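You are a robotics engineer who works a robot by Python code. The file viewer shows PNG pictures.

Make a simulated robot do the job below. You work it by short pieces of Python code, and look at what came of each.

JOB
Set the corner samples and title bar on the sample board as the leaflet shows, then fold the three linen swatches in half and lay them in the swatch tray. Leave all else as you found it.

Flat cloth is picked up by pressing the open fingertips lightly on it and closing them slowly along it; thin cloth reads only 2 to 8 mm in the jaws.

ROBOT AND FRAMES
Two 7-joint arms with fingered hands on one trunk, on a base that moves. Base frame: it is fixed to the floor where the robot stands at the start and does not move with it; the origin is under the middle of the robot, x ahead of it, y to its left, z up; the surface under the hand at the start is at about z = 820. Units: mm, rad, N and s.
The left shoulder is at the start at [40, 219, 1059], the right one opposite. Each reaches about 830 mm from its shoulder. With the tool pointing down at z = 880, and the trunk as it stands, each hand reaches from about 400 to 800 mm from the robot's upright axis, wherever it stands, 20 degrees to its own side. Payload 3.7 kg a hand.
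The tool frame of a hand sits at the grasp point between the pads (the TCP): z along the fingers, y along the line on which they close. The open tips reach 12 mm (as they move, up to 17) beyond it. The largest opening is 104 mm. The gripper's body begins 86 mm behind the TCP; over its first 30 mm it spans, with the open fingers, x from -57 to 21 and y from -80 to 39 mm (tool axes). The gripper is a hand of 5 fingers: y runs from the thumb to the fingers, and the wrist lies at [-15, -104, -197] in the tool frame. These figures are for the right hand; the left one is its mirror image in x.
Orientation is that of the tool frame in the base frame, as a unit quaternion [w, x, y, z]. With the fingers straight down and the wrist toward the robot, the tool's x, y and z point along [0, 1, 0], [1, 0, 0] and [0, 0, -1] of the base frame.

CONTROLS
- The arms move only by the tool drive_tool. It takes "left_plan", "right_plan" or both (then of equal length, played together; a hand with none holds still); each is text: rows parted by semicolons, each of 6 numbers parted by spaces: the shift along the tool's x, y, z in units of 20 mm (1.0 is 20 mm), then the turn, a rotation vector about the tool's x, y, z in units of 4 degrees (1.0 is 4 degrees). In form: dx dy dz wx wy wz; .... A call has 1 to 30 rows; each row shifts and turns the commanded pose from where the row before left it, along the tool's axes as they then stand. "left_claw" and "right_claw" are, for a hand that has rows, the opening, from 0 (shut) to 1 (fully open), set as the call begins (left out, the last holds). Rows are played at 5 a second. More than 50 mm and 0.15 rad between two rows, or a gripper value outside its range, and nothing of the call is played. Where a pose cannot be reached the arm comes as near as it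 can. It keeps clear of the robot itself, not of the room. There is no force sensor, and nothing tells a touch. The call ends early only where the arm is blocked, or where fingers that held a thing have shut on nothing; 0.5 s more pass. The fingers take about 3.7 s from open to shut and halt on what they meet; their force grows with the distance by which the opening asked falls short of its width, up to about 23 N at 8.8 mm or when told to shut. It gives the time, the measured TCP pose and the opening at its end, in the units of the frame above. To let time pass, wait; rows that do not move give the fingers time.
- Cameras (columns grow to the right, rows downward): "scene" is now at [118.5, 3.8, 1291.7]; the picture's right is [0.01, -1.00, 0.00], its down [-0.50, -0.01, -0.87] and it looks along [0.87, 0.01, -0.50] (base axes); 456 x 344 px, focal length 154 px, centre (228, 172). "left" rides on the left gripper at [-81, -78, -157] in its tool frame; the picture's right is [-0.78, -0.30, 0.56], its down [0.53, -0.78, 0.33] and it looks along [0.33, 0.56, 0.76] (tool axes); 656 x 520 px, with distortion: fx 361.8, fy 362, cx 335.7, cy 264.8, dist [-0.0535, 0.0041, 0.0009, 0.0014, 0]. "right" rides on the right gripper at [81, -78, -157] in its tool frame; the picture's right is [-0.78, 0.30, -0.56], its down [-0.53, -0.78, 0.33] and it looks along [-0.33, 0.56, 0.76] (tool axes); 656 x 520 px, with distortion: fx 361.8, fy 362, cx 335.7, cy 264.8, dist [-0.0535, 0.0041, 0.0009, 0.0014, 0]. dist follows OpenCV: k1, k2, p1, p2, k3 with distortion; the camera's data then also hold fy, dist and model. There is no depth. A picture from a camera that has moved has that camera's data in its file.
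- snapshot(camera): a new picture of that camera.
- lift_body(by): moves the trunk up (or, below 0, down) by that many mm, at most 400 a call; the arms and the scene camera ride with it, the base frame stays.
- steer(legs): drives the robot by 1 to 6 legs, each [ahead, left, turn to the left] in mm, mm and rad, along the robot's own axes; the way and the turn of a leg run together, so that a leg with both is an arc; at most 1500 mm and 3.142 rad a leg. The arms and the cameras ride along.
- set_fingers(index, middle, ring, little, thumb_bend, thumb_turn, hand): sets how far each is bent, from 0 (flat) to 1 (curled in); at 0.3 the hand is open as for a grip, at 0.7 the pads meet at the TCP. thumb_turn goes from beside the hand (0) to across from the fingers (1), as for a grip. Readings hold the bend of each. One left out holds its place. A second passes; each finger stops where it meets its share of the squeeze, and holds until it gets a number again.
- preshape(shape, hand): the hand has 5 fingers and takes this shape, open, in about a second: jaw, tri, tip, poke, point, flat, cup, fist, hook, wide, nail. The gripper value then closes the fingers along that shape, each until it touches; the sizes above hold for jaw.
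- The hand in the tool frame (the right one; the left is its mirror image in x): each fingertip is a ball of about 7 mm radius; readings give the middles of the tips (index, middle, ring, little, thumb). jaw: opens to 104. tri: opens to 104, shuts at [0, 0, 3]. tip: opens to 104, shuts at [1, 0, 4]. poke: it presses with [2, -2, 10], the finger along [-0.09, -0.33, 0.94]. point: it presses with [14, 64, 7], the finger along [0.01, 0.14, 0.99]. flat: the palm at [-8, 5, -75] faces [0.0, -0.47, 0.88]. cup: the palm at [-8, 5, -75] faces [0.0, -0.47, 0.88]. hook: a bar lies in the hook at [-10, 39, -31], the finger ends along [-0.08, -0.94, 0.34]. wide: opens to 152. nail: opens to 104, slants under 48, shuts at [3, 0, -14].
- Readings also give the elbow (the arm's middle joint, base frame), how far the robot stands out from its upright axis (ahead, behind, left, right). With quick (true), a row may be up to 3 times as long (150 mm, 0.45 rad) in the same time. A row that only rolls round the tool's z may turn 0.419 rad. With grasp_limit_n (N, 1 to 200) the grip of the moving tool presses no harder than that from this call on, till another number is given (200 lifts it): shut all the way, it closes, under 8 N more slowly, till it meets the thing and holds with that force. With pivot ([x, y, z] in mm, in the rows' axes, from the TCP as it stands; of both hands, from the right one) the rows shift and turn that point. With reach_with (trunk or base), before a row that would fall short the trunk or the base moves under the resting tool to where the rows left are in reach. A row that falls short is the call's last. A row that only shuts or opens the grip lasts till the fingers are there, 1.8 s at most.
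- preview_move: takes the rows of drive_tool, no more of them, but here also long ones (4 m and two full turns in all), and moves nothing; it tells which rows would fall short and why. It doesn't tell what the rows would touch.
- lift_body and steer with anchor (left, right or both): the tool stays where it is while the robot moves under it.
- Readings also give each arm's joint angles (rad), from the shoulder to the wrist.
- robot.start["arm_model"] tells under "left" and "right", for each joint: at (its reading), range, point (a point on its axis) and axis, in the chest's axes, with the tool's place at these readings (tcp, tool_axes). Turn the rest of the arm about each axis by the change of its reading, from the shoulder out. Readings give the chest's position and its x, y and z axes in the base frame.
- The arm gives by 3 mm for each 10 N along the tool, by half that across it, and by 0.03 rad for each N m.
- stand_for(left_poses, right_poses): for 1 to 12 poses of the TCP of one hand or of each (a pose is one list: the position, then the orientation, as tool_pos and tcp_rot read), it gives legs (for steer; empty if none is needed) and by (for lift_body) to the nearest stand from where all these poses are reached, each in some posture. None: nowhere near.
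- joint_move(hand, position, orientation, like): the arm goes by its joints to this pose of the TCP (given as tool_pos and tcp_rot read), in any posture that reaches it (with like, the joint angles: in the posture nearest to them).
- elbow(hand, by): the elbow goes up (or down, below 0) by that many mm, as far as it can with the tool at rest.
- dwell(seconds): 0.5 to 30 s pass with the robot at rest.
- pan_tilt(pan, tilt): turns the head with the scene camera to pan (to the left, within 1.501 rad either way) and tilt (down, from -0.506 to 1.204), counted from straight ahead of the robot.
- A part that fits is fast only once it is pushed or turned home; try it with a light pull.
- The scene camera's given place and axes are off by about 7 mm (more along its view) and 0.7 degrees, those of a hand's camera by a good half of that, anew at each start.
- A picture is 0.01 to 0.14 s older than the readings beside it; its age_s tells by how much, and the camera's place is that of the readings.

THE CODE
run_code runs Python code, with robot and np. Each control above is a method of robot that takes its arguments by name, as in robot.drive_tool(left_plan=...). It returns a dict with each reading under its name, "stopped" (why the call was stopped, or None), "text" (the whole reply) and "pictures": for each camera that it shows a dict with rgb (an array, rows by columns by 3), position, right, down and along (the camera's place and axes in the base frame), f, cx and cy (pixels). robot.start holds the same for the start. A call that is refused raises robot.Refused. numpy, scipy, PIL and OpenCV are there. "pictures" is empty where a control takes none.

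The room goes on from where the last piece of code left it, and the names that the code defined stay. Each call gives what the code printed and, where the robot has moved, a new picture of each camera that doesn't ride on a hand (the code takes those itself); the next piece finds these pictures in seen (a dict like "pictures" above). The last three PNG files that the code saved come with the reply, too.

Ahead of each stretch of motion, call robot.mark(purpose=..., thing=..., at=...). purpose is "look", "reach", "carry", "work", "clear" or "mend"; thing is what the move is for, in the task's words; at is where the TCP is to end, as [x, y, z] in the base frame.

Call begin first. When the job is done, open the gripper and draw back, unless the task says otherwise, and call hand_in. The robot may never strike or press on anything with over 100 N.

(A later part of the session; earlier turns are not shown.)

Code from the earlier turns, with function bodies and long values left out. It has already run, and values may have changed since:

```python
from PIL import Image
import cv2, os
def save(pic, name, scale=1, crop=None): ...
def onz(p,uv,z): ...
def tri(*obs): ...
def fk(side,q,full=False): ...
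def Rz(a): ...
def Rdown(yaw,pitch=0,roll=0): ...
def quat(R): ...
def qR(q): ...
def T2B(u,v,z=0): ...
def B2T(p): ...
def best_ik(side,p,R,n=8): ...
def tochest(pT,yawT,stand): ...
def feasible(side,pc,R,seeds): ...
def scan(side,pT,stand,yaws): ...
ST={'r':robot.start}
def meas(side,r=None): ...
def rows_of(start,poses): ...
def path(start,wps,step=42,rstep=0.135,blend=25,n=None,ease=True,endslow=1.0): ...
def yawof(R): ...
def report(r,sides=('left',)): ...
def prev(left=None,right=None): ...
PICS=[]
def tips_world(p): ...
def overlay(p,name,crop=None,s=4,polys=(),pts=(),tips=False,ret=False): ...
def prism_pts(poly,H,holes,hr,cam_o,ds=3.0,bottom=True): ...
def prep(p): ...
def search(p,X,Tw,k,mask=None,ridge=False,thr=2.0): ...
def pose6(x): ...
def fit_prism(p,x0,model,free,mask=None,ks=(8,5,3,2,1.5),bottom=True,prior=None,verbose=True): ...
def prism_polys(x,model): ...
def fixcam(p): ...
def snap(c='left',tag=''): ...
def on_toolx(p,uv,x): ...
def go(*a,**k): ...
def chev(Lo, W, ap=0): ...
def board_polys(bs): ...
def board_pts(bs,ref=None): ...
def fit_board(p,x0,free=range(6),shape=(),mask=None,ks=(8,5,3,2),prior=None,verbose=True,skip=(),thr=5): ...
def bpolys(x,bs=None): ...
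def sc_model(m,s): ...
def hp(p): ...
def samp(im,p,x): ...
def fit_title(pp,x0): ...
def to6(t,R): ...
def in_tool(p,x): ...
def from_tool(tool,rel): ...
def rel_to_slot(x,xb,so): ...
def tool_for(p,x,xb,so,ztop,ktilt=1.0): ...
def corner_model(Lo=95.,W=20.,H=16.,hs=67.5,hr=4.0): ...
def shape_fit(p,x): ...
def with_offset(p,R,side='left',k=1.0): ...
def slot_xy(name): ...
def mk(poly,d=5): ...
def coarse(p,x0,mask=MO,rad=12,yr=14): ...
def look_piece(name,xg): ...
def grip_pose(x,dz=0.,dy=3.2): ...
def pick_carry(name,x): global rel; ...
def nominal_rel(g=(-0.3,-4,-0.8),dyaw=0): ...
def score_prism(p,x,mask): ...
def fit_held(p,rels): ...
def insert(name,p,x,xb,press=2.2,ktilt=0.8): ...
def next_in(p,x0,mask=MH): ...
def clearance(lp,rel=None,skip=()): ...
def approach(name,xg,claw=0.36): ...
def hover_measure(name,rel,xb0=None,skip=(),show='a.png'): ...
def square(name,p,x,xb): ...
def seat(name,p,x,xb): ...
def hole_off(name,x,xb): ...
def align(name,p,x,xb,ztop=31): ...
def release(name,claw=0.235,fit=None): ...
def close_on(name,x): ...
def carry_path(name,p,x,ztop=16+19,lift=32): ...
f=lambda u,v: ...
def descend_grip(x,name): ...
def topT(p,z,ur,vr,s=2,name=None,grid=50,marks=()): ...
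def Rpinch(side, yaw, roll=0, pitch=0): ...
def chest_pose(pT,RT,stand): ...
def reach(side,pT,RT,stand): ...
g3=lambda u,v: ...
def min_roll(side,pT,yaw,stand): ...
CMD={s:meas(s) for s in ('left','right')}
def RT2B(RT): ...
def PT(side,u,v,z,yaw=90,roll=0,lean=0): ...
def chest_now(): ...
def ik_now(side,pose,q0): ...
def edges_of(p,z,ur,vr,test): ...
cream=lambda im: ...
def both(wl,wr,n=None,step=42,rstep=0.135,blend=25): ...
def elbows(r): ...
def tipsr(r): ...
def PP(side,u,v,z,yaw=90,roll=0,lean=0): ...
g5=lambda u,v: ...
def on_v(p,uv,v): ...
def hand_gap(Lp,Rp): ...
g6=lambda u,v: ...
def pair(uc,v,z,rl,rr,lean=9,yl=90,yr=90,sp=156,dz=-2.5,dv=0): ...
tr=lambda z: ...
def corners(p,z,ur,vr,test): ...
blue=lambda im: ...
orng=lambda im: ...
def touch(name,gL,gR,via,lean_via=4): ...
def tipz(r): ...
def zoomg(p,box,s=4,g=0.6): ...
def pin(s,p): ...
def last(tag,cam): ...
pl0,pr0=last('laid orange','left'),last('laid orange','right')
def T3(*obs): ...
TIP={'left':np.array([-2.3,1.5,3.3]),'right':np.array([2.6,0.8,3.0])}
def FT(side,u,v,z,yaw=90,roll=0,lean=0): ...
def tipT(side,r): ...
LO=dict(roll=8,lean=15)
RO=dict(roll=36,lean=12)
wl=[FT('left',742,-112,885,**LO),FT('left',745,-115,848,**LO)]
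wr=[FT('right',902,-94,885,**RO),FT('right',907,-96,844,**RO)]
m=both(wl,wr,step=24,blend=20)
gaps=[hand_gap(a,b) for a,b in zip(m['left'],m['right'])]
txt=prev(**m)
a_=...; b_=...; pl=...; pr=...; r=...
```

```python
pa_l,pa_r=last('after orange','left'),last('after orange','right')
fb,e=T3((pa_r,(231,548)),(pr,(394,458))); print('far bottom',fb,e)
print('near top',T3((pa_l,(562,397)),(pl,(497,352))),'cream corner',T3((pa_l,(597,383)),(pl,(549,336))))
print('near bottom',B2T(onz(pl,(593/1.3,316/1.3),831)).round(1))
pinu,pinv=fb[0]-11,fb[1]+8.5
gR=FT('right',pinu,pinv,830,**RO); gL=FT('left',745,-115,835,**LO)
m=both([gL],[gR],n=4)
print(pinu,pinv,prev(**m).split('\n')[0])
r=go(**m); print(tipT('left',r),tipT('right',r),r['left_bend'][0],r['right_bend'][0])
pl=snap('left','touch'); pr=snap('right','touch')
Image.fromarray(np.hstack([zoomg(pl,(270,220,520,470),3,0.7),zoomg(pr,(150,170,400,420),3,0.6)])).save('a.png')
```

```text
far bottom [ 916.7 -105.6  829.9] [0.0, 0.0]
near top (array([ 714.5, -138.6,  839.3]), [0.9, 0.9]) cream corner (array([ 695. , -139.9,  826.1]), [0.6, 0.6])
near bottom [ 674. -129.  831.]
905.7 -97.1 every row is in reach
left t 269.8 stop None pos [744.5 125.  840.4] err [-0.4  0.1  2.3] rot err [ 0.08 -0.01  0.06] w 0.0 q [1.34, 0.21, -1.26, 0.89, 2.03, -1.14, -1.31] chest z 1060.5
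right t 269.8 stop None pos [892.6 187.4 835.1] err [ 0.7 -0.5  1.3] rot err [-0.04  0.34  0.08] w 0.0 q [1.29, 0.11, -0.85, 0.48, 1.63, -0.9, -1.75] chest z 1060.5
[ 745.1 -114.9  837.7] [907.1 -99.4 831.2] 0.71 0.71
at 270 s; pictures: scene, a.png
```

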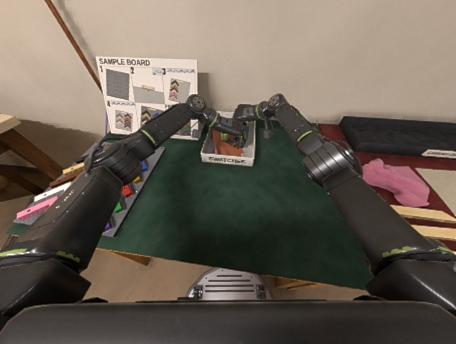

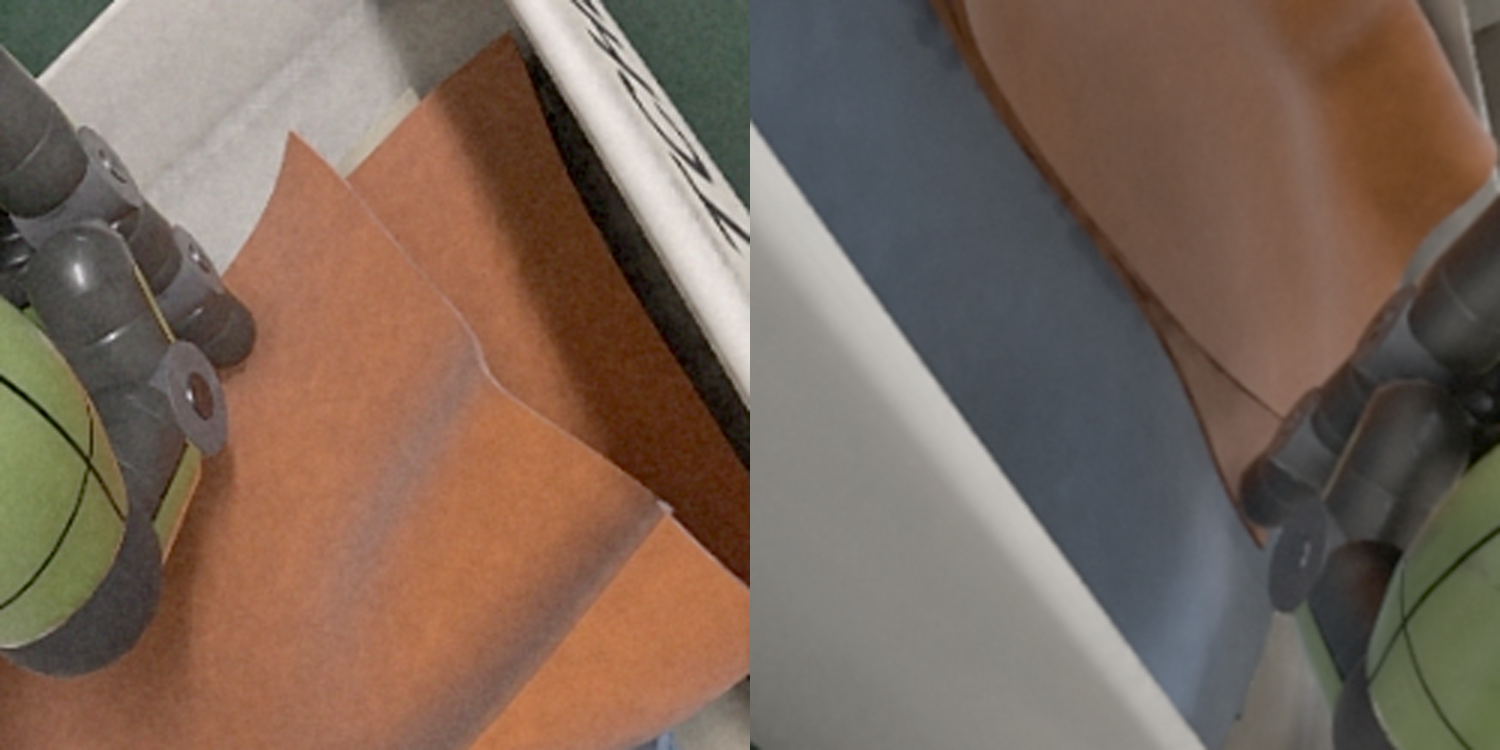

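```python
gR=FT('right',pinu,pinv,827.5,**RO)
s0=np.array([745,-115.]); dd=np.array([-44,11.])
def drag(fr,z=835.3): return [FT('left',*(s0+dd*f),z,**LO) for f in fr]
robot.mark(purpose='mend',thing='orange linen swatch',at=drag([1])[0][0].round().tolist())
r=go(left=drag([0,0,0.08,0.2,0.33,0.45]),right=[gR]*6); print(tipT('left',r),tipT('right',r),r['left_bend'][0],r['right_bend'][0])
pl=snap('left','drag1'); pr=snap('right','drag1')
a_=topT(pl,832,(640,990),(-200,50),2.4); b_=topT(pr,829,(640,990),(-200,50),2.4)
Image.fromarray(np.hstack([a_,b_])).save('a.png'); save(pl,'b.png',1.3); save(pr,'c.png',1.3)
```

```text
left t 271.3 stop None pos [724.5 123.7 839.9] err [-0.1  0.2  1.5] rot err [ 0.08 -0.11  0.19] w 0.0 q [1.34, 0.3, -1.3, 1.05, 2.04, -1.08, -1.24] chest z 1060.1
right t 271.3 stop None pos [892.8 187.3 834.4] err [ 0.9 -0.6  3.1] rot err [0.11 0.22 0.11] w 0.0 q [1.29, 0.11, -0.85, 0.48, 1.63, -0.9, -1.75] chest z 1060.1
[ 725.7 -109.9  837.2] [907.2 -97.8 831.2] 0.7 0.71
at 271 s; pictures: scene, a.png, b.png, c.png
```

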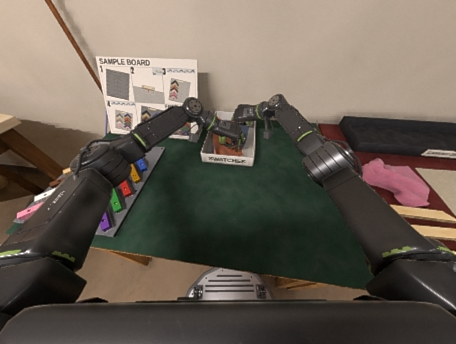

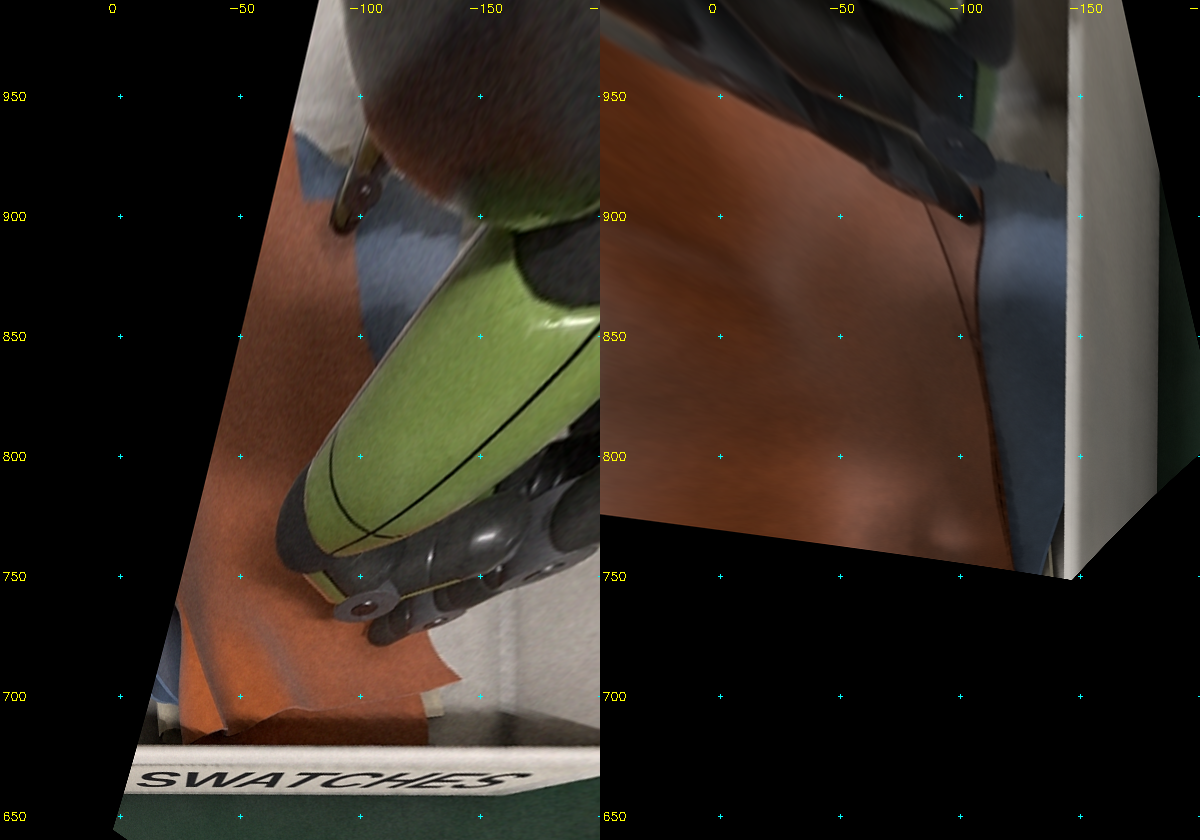

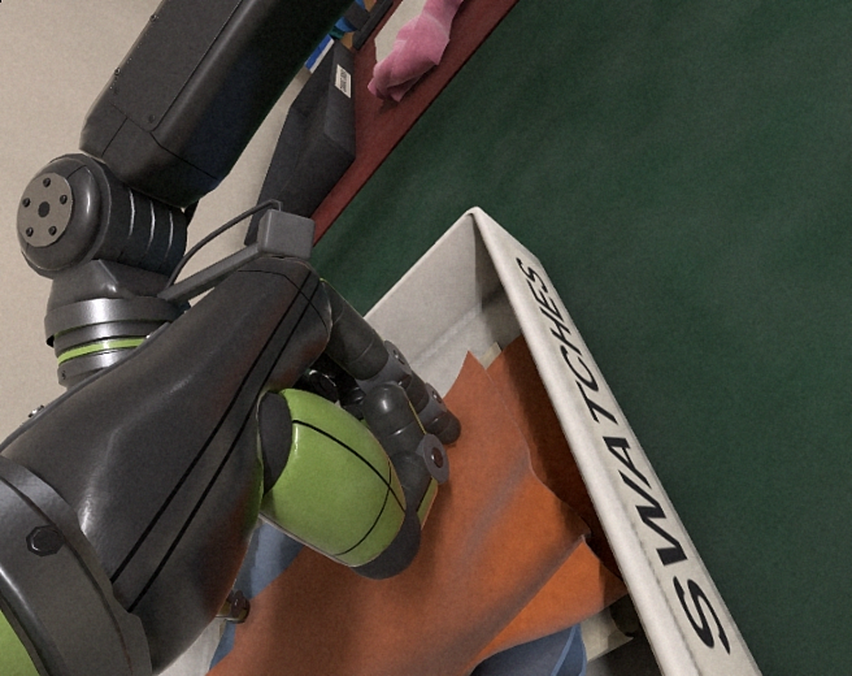

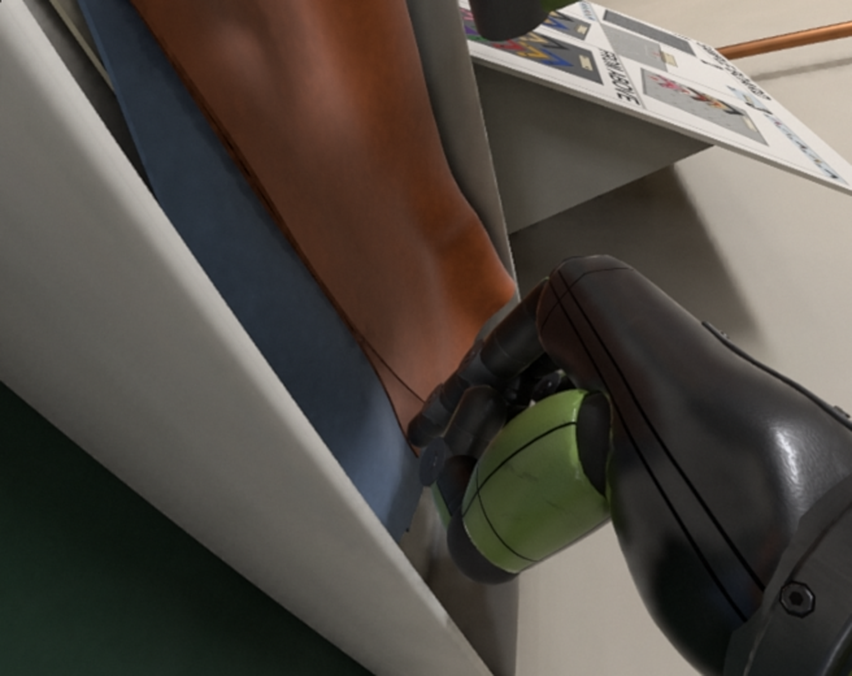

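```python
ml=[FT('left',*(s0+dd*f),z,**LO) for f,z in ((0.52,834.8),(0.64,834.4),(0.77,834.1),(0.9,833.8),(1.02,833.6),(1.1,833.5))]
r=go(left=ml); print(tipT('left',r),tipT('right',r),r['left_bend'][0],r['right_bend'][0])
pl=snap('left','drag2'); pr=snap('right','drag2'); sc=snap('scene','s')
a_=topT(pl,832,(640,990),(-200,50),2.4); b_=topT(pr,829,(640,990),(-200,50),2.4)
Image.fromarray(np.hstack([a_,b_])).save('a.png'); save(pl,'b.png',1.3); save(pr,'c.png',1.3)
```

```text
left t 273.0 stop None pos [694.6 122.5 839. ] err [-0.6  1.1  2.4] rot err [-0.05 -0.01  0.16] w 0.0 q [1.31, 0.4, -1.31, 1.24, 2.01, -1.04, -1.16] chest z 1060.1
[696.4 -98.9 835.1] [ 904.4 -102.8  830.8] 0.71 0.73
at 273 s; pictures: scene, a.png, b.png, c.png
```

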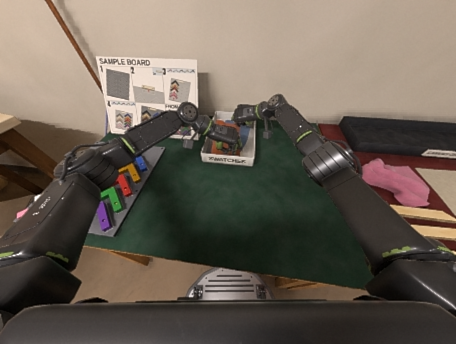

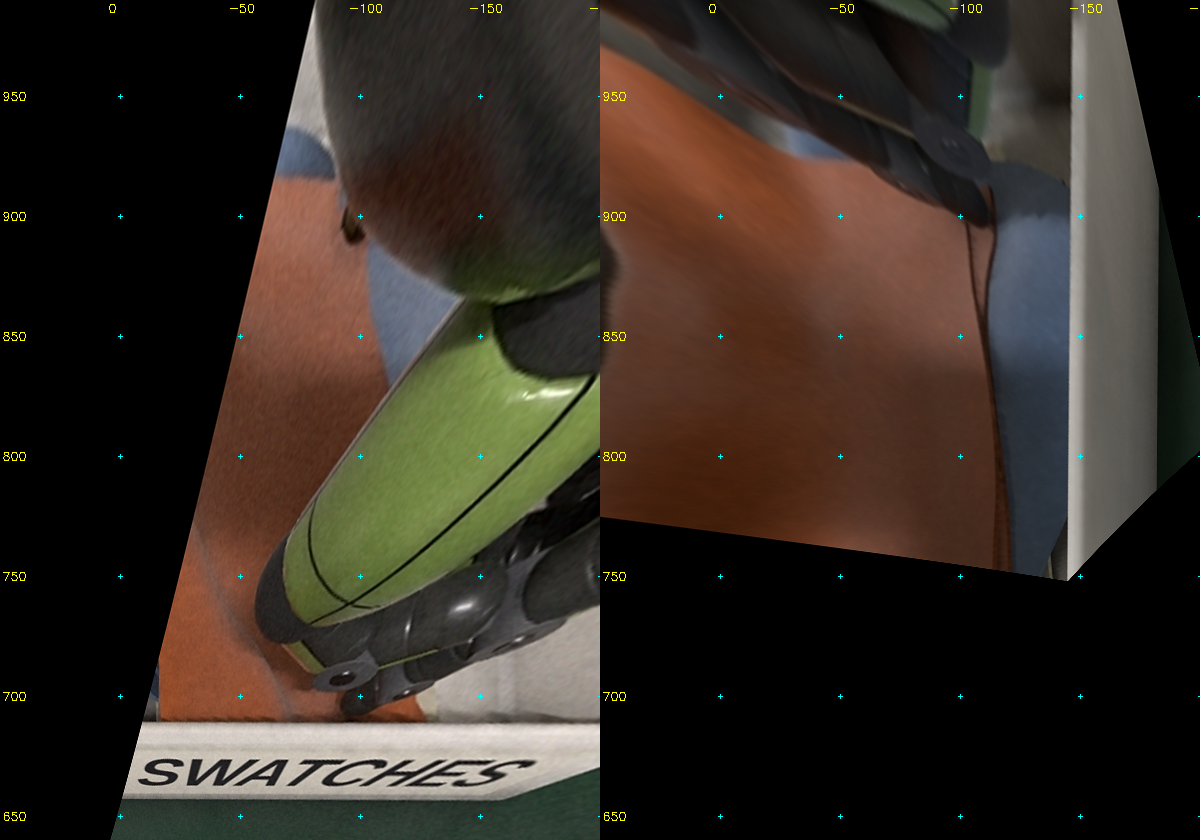

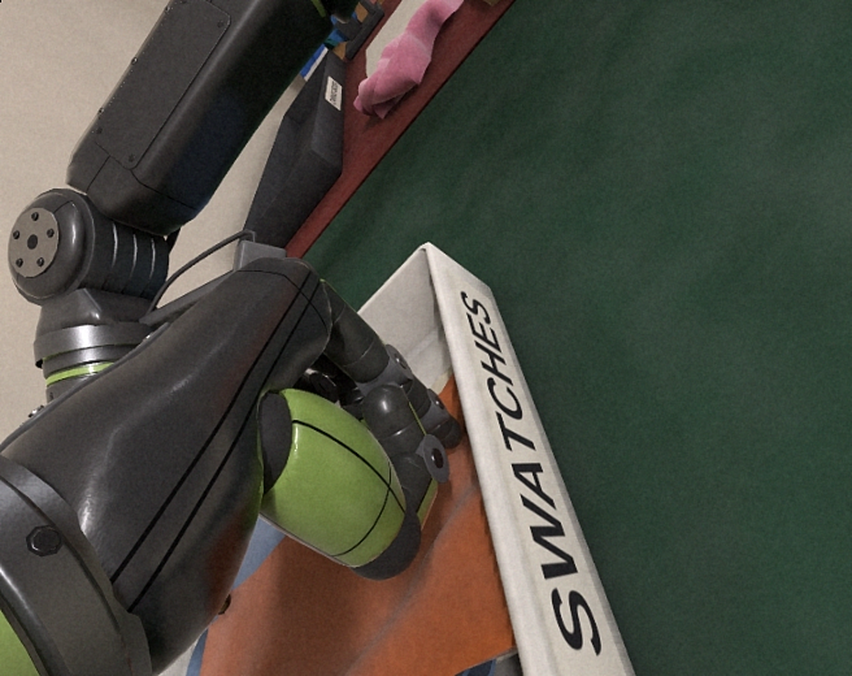

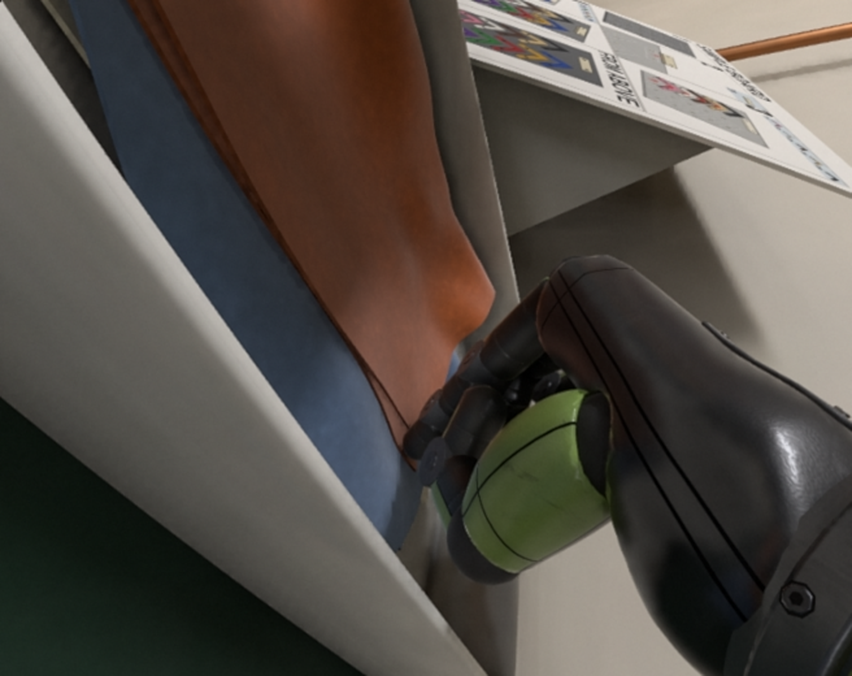

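```python
wl=[FT('left',699,-103,858,**LO),FT('left',730,-75,965,roll=8,lean=10)]
wr=[FT('right',pinu,pinv-3,855,**RO),FT('right',880,-110,965,roll=28,lean=12)]
m=both(wl,wr,step=26,blend=15)
gaps=[hand_gap(a,b) for a,b in zip(m['left'],m['right'])]
txt=prev(**m); print(len(m['left']),txt.split('\n')[0],gaps)
if 'every row' in txt and min(gaps)>22:
    robot.mark(purpose='clear',thing='orange linen swatch',at=wl[-1][0].round().tolist())
    r=go(**m)
    pl=snap('left','fixed'); pr=snap('right','fixed'); sc=snap('scene','s')
    a_=topT(pl,832,(640,990),(-200,50),2.2); b_=topT(pr,829,(640,990),(-200,50),2.2); c_=topT(sc,832,(640,990),(-200,50),2.2)
    Image.fromarray(np.hstack([a_,b_,c_])).save('a.png'); save(pl,'b.png',1.3); save(pr,'c.png',1.3)
```

```text
8 every row is in reach [57, 60, 67, 74, 82, 90, 95, 98]
left t 276.7 stop None pos [717.4 158.5 969.6] err [-0.9  0.5  1.3] rot err [-0.13  0.23 -0.3 ] w 0.0 q [1.59, 0.3, -1.26, 1.0, 2.06, -1.32, -1.09] chest z 1059.2
right t 276.7 stop None pos [872.7 167.8 968.8] err [ 0.7 -0.   0.1] rot err [ 0.29 -0.08 -0.16] w 0.0 q [1.5, 0.2, -0.92, 0.63, 1.63, -1.14, -1.38] chest z 1059.2
at 277 s; pictures: scene, a.png, b.png, c.png
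```

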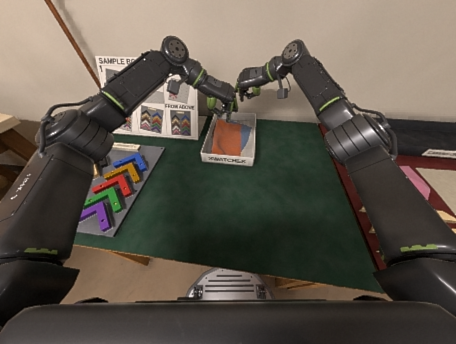

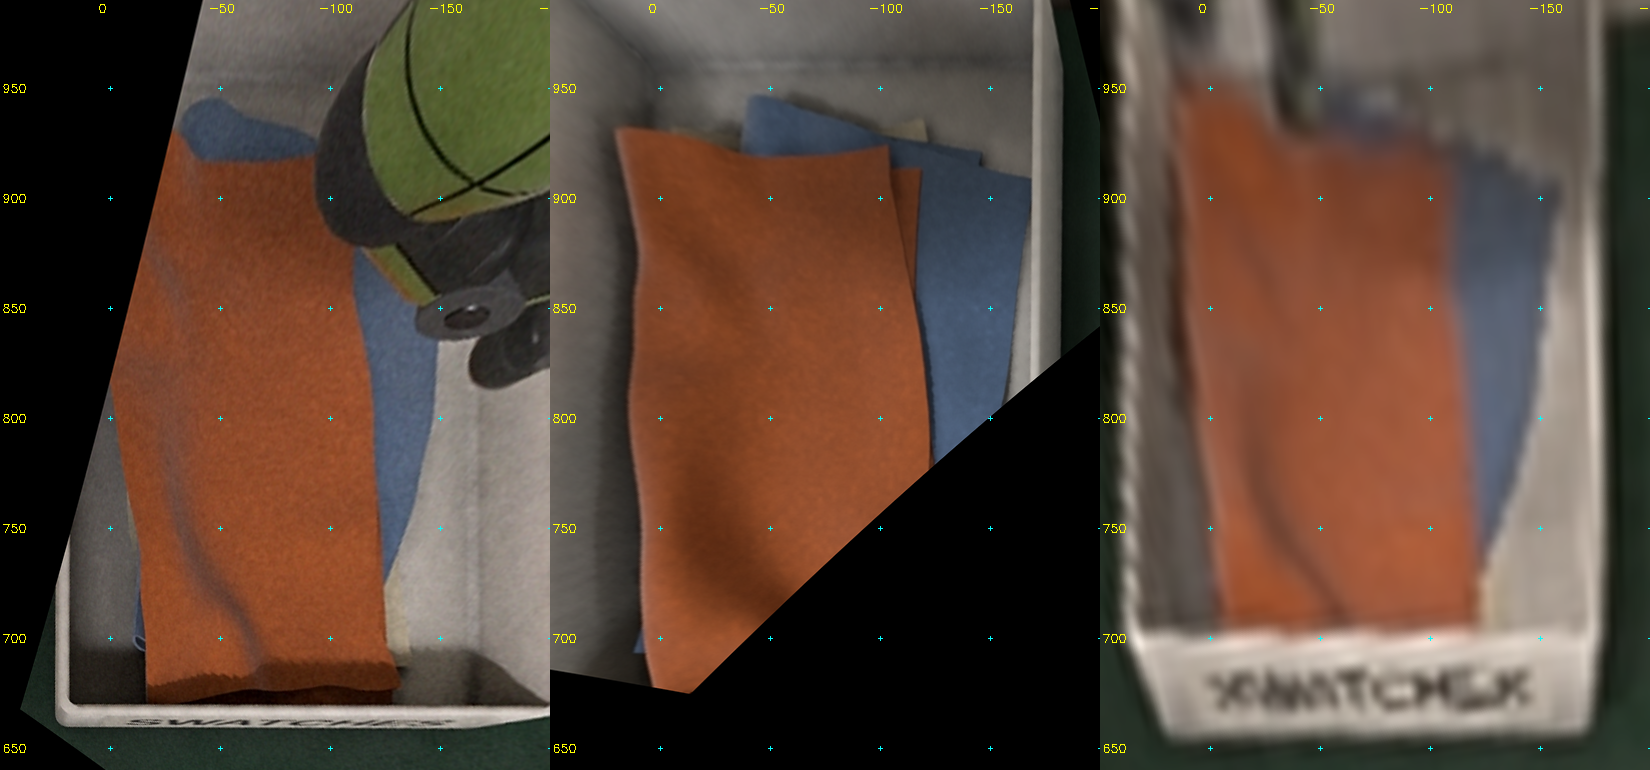

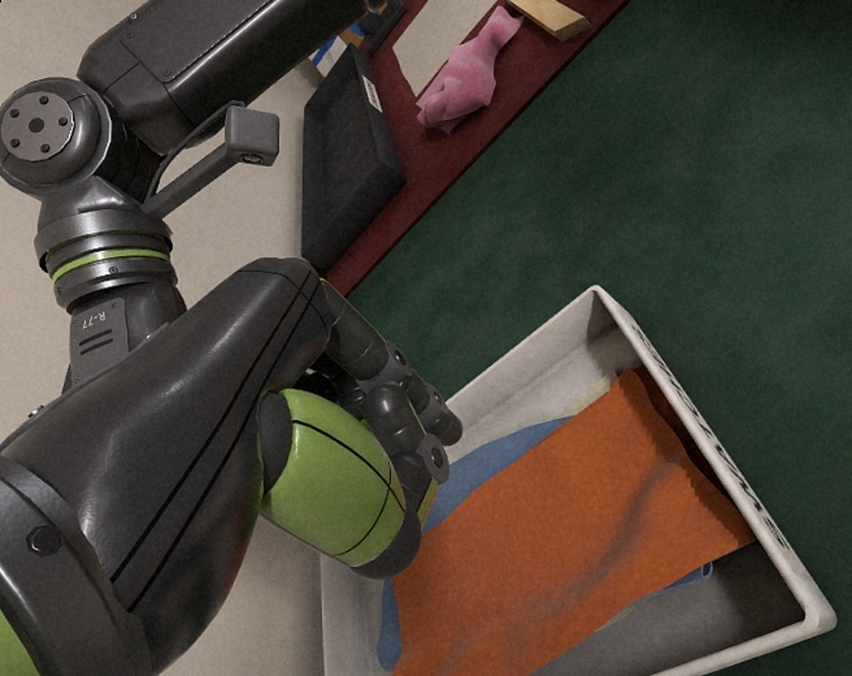

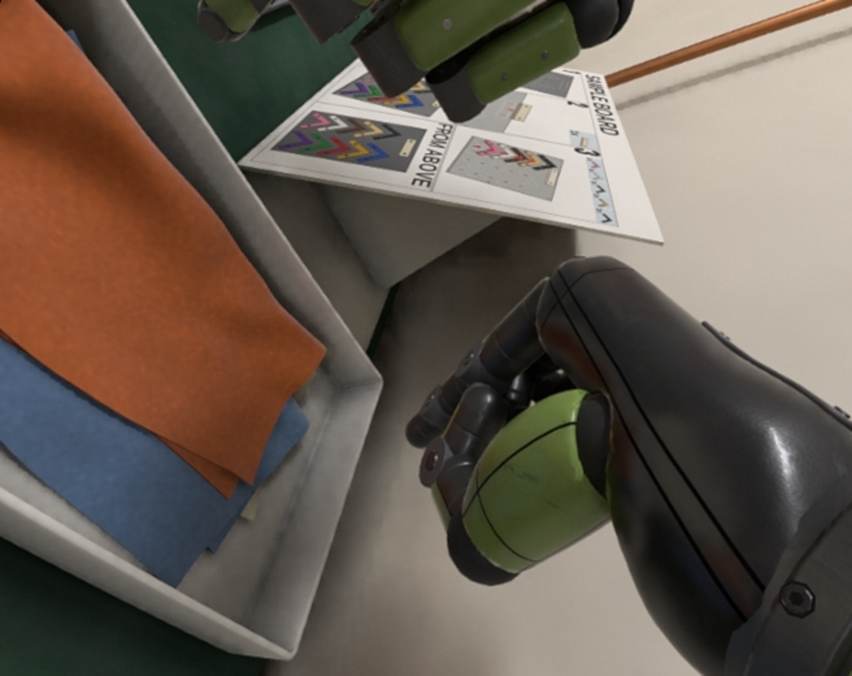

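```python
wl=[PT('left',540,-20,990,yaw=80,roll=8,lean=8)]; wr=[PT('right',580,-300,990,yaw=70,roll=10,lean=8)]
m=both(wl,wr,step=40)
txt=prev(**m); print(len(m['left']),txt.split('\n')[0],min(hand_gap(a,b) for a,b in zip(m['left'],m['right'])))
if 'every row' in txt:
    robot.mark(purpose='clear',thing='swatch tray',at=wl[-1][0].round().tolist())
    r=go(**m,lc=1,rc=1); elbows(r)
    for s in ('left','right'): print(s,r[s+'_shape'],r[s+'_bend'],r[s+'_gripper_width'])
    sc=snap('scene','end'); pr=snap('right','end'); pl=snap('left','end')
    save(sc,'a.png',3); save(pr,'b.png',1.6)
else: print(txt)
```

```text
11 every row is in reach 107
left t 279.4 stop None pos [518.8 148.4 991.6] err [-0.7 -0.4  1.6] rot err [-0.06 -0.08  0.25] w 0.0 q [1.64, 0.92, -1.28, 2.03, 2.0, -1.08, -0.46] chest z 1060.8
right t 279.4 stop None pos [ 644.4 -105.8  989.3] err [-0.1 -0.8 -0.7] rot err [ 0.11  0.06 -0.06] w 0.0 q [1.22, 1.29, -0.78, 2.18, 1.84, -1.16, -0.25] chest z 1060.8
elbows T [ 343.  338. 1082.] [ 371. -647. 1040.]
left poke [0.71, 0.93, 0.95, 0.96, 1.0, 1.0] 0.0
right poke [0.71, 0.93, 0.95, 0.96, 1.0, 1.0] 0.0
at 279 s; pictures: scene, a.png, b.png
```

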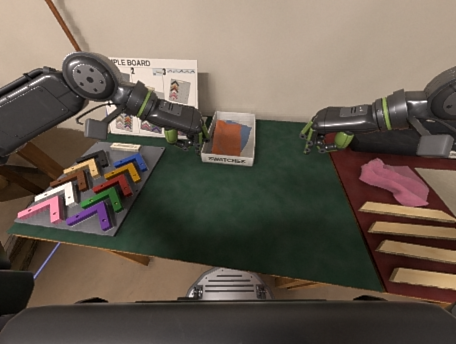

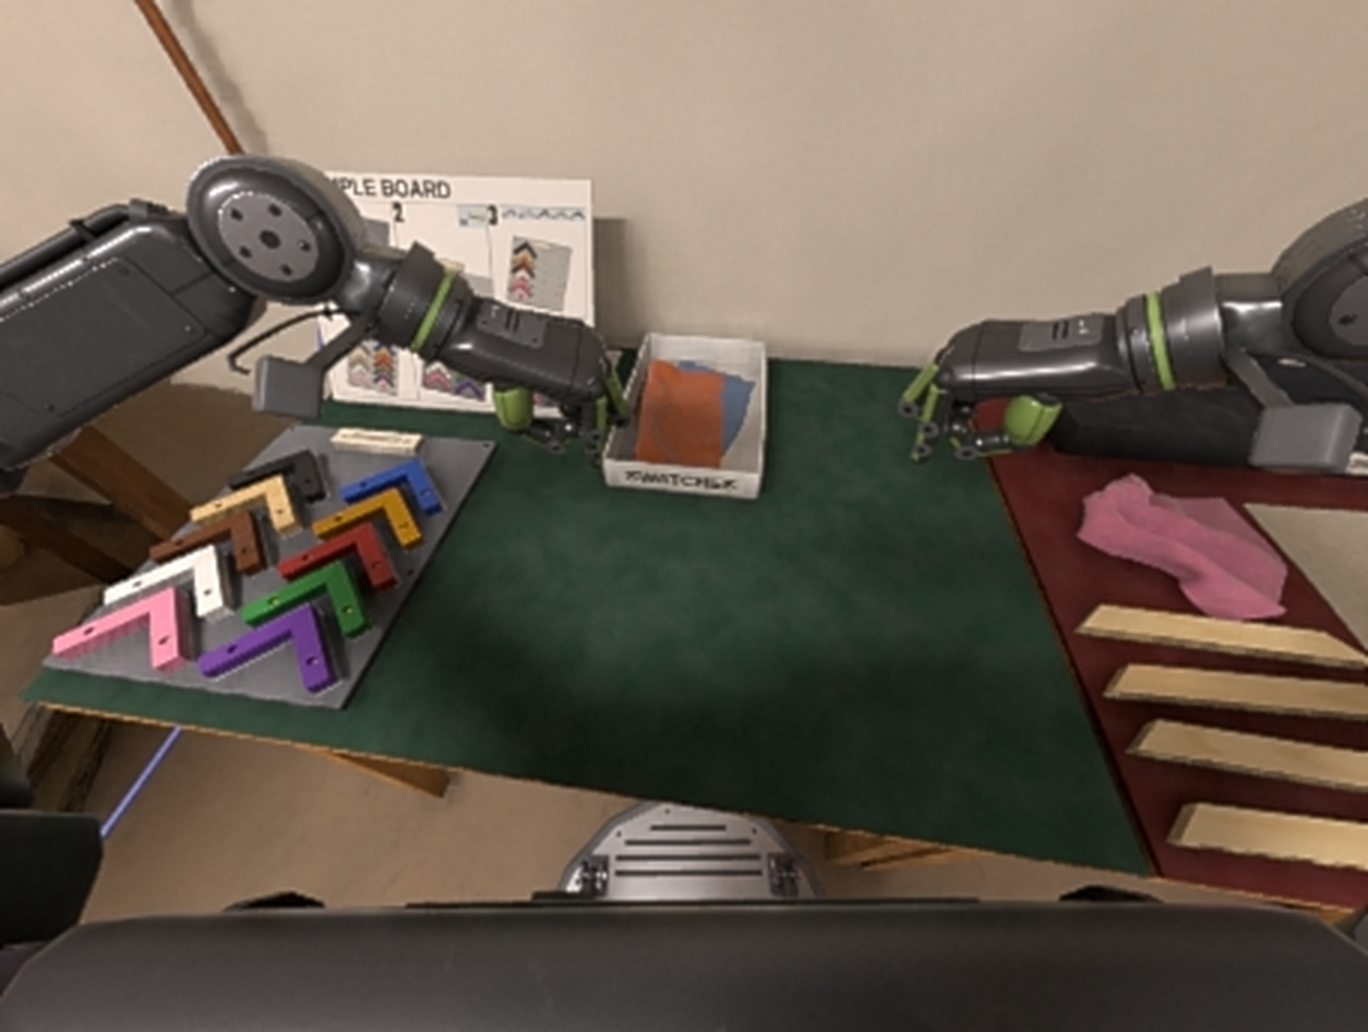

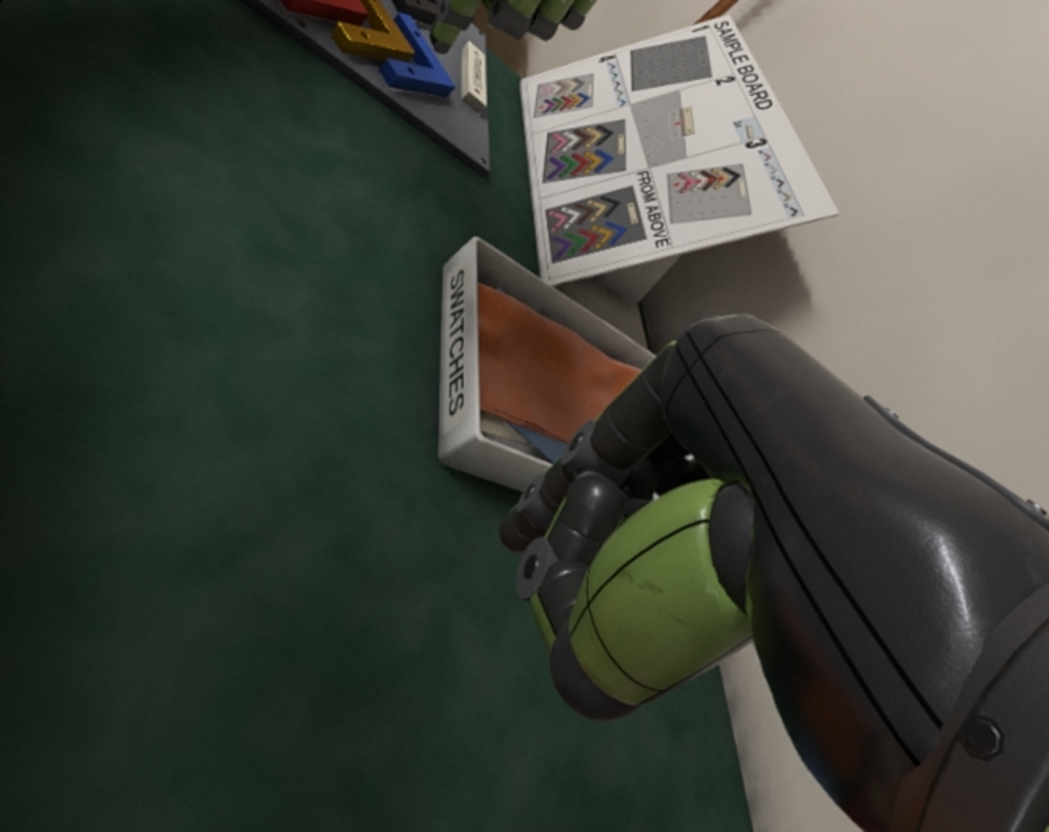

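```python
r=robot.preshape(shape='jaw',hand='left'); r=robot.preshape(shape='jaw',hand='right'); ST['r']=r
print(r['left_gripper_width'],r['right_gripper_width'],r['stopped'])
sc=snap('scene','end'); pr=snap('right','end')
topT(sc,842,(300,800),(150,620),1.8,'a.png',grid=0)
lf=last('hover','right') if False else last('after orange','right')
Image.fromarray(cv2.rotate(zoomg(lf,(180,20,420,180),5,1.0),cv2.ROTATE_90_COUNTERCLOCKWISE)).save('b.png')
topT(sc,835,(640,1000),(-200,50),2.4,'c.png')
```

```text
98.9 96.0 None
at 281 s; pictures: scene, a.png, b.png, c.png
```

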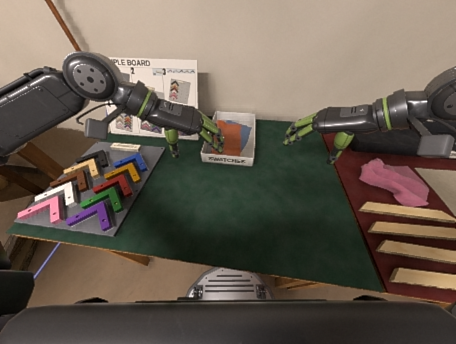

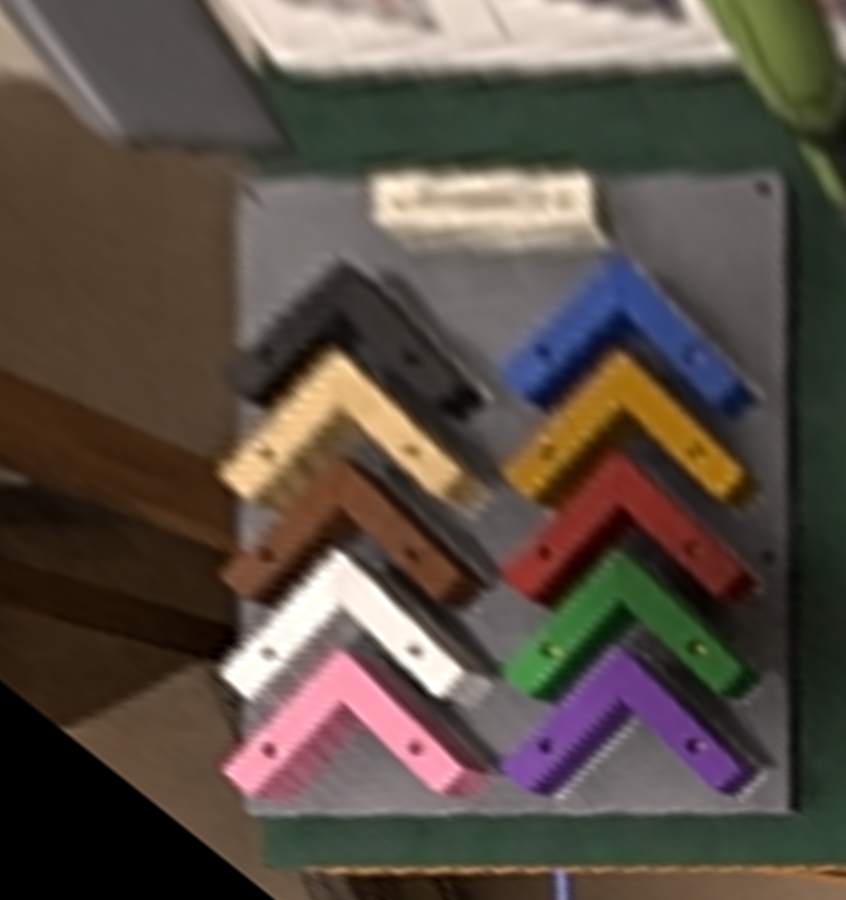

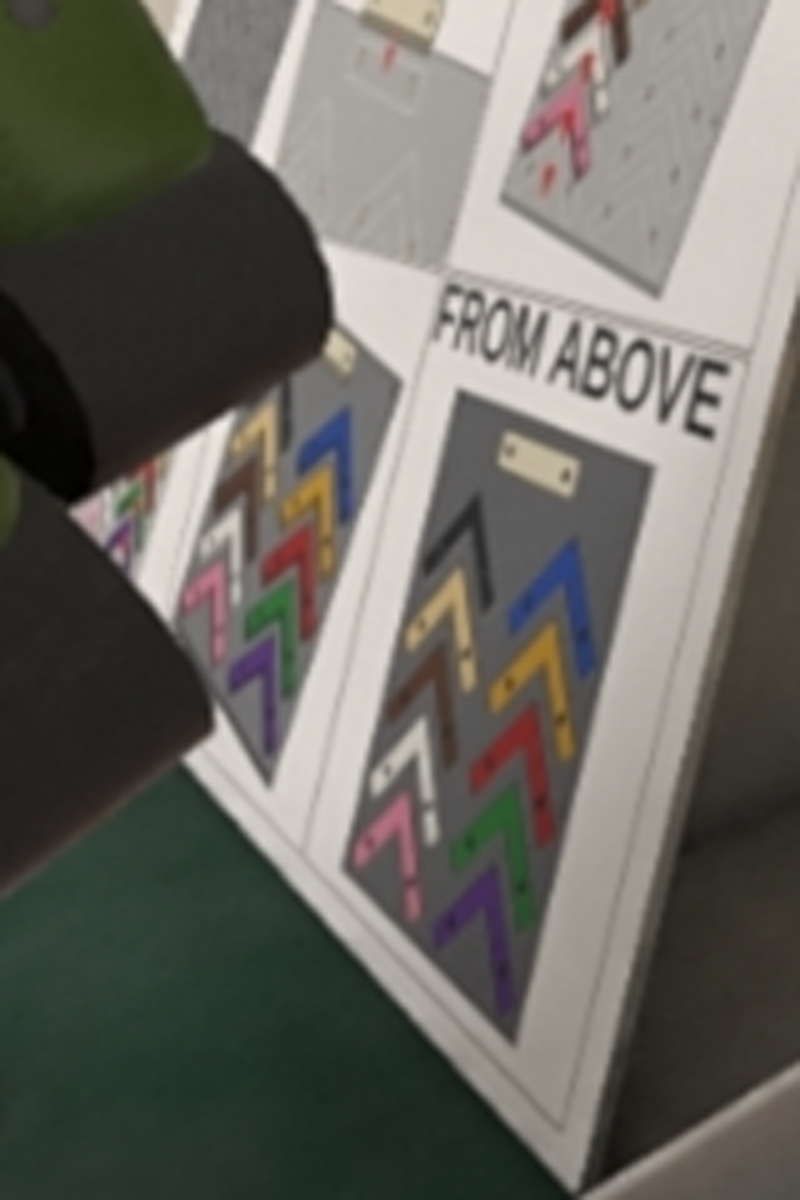

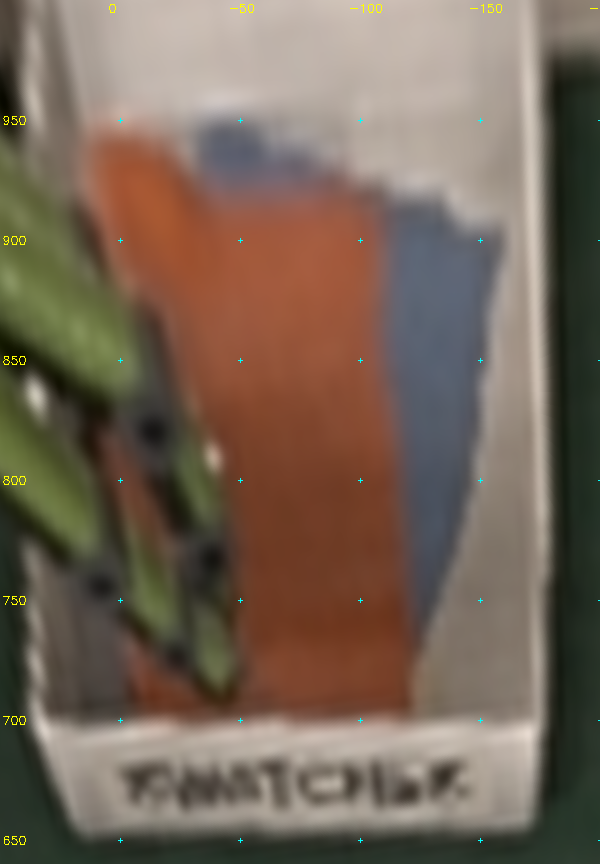

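Request:
hand_in()

```text
Handed in.
```

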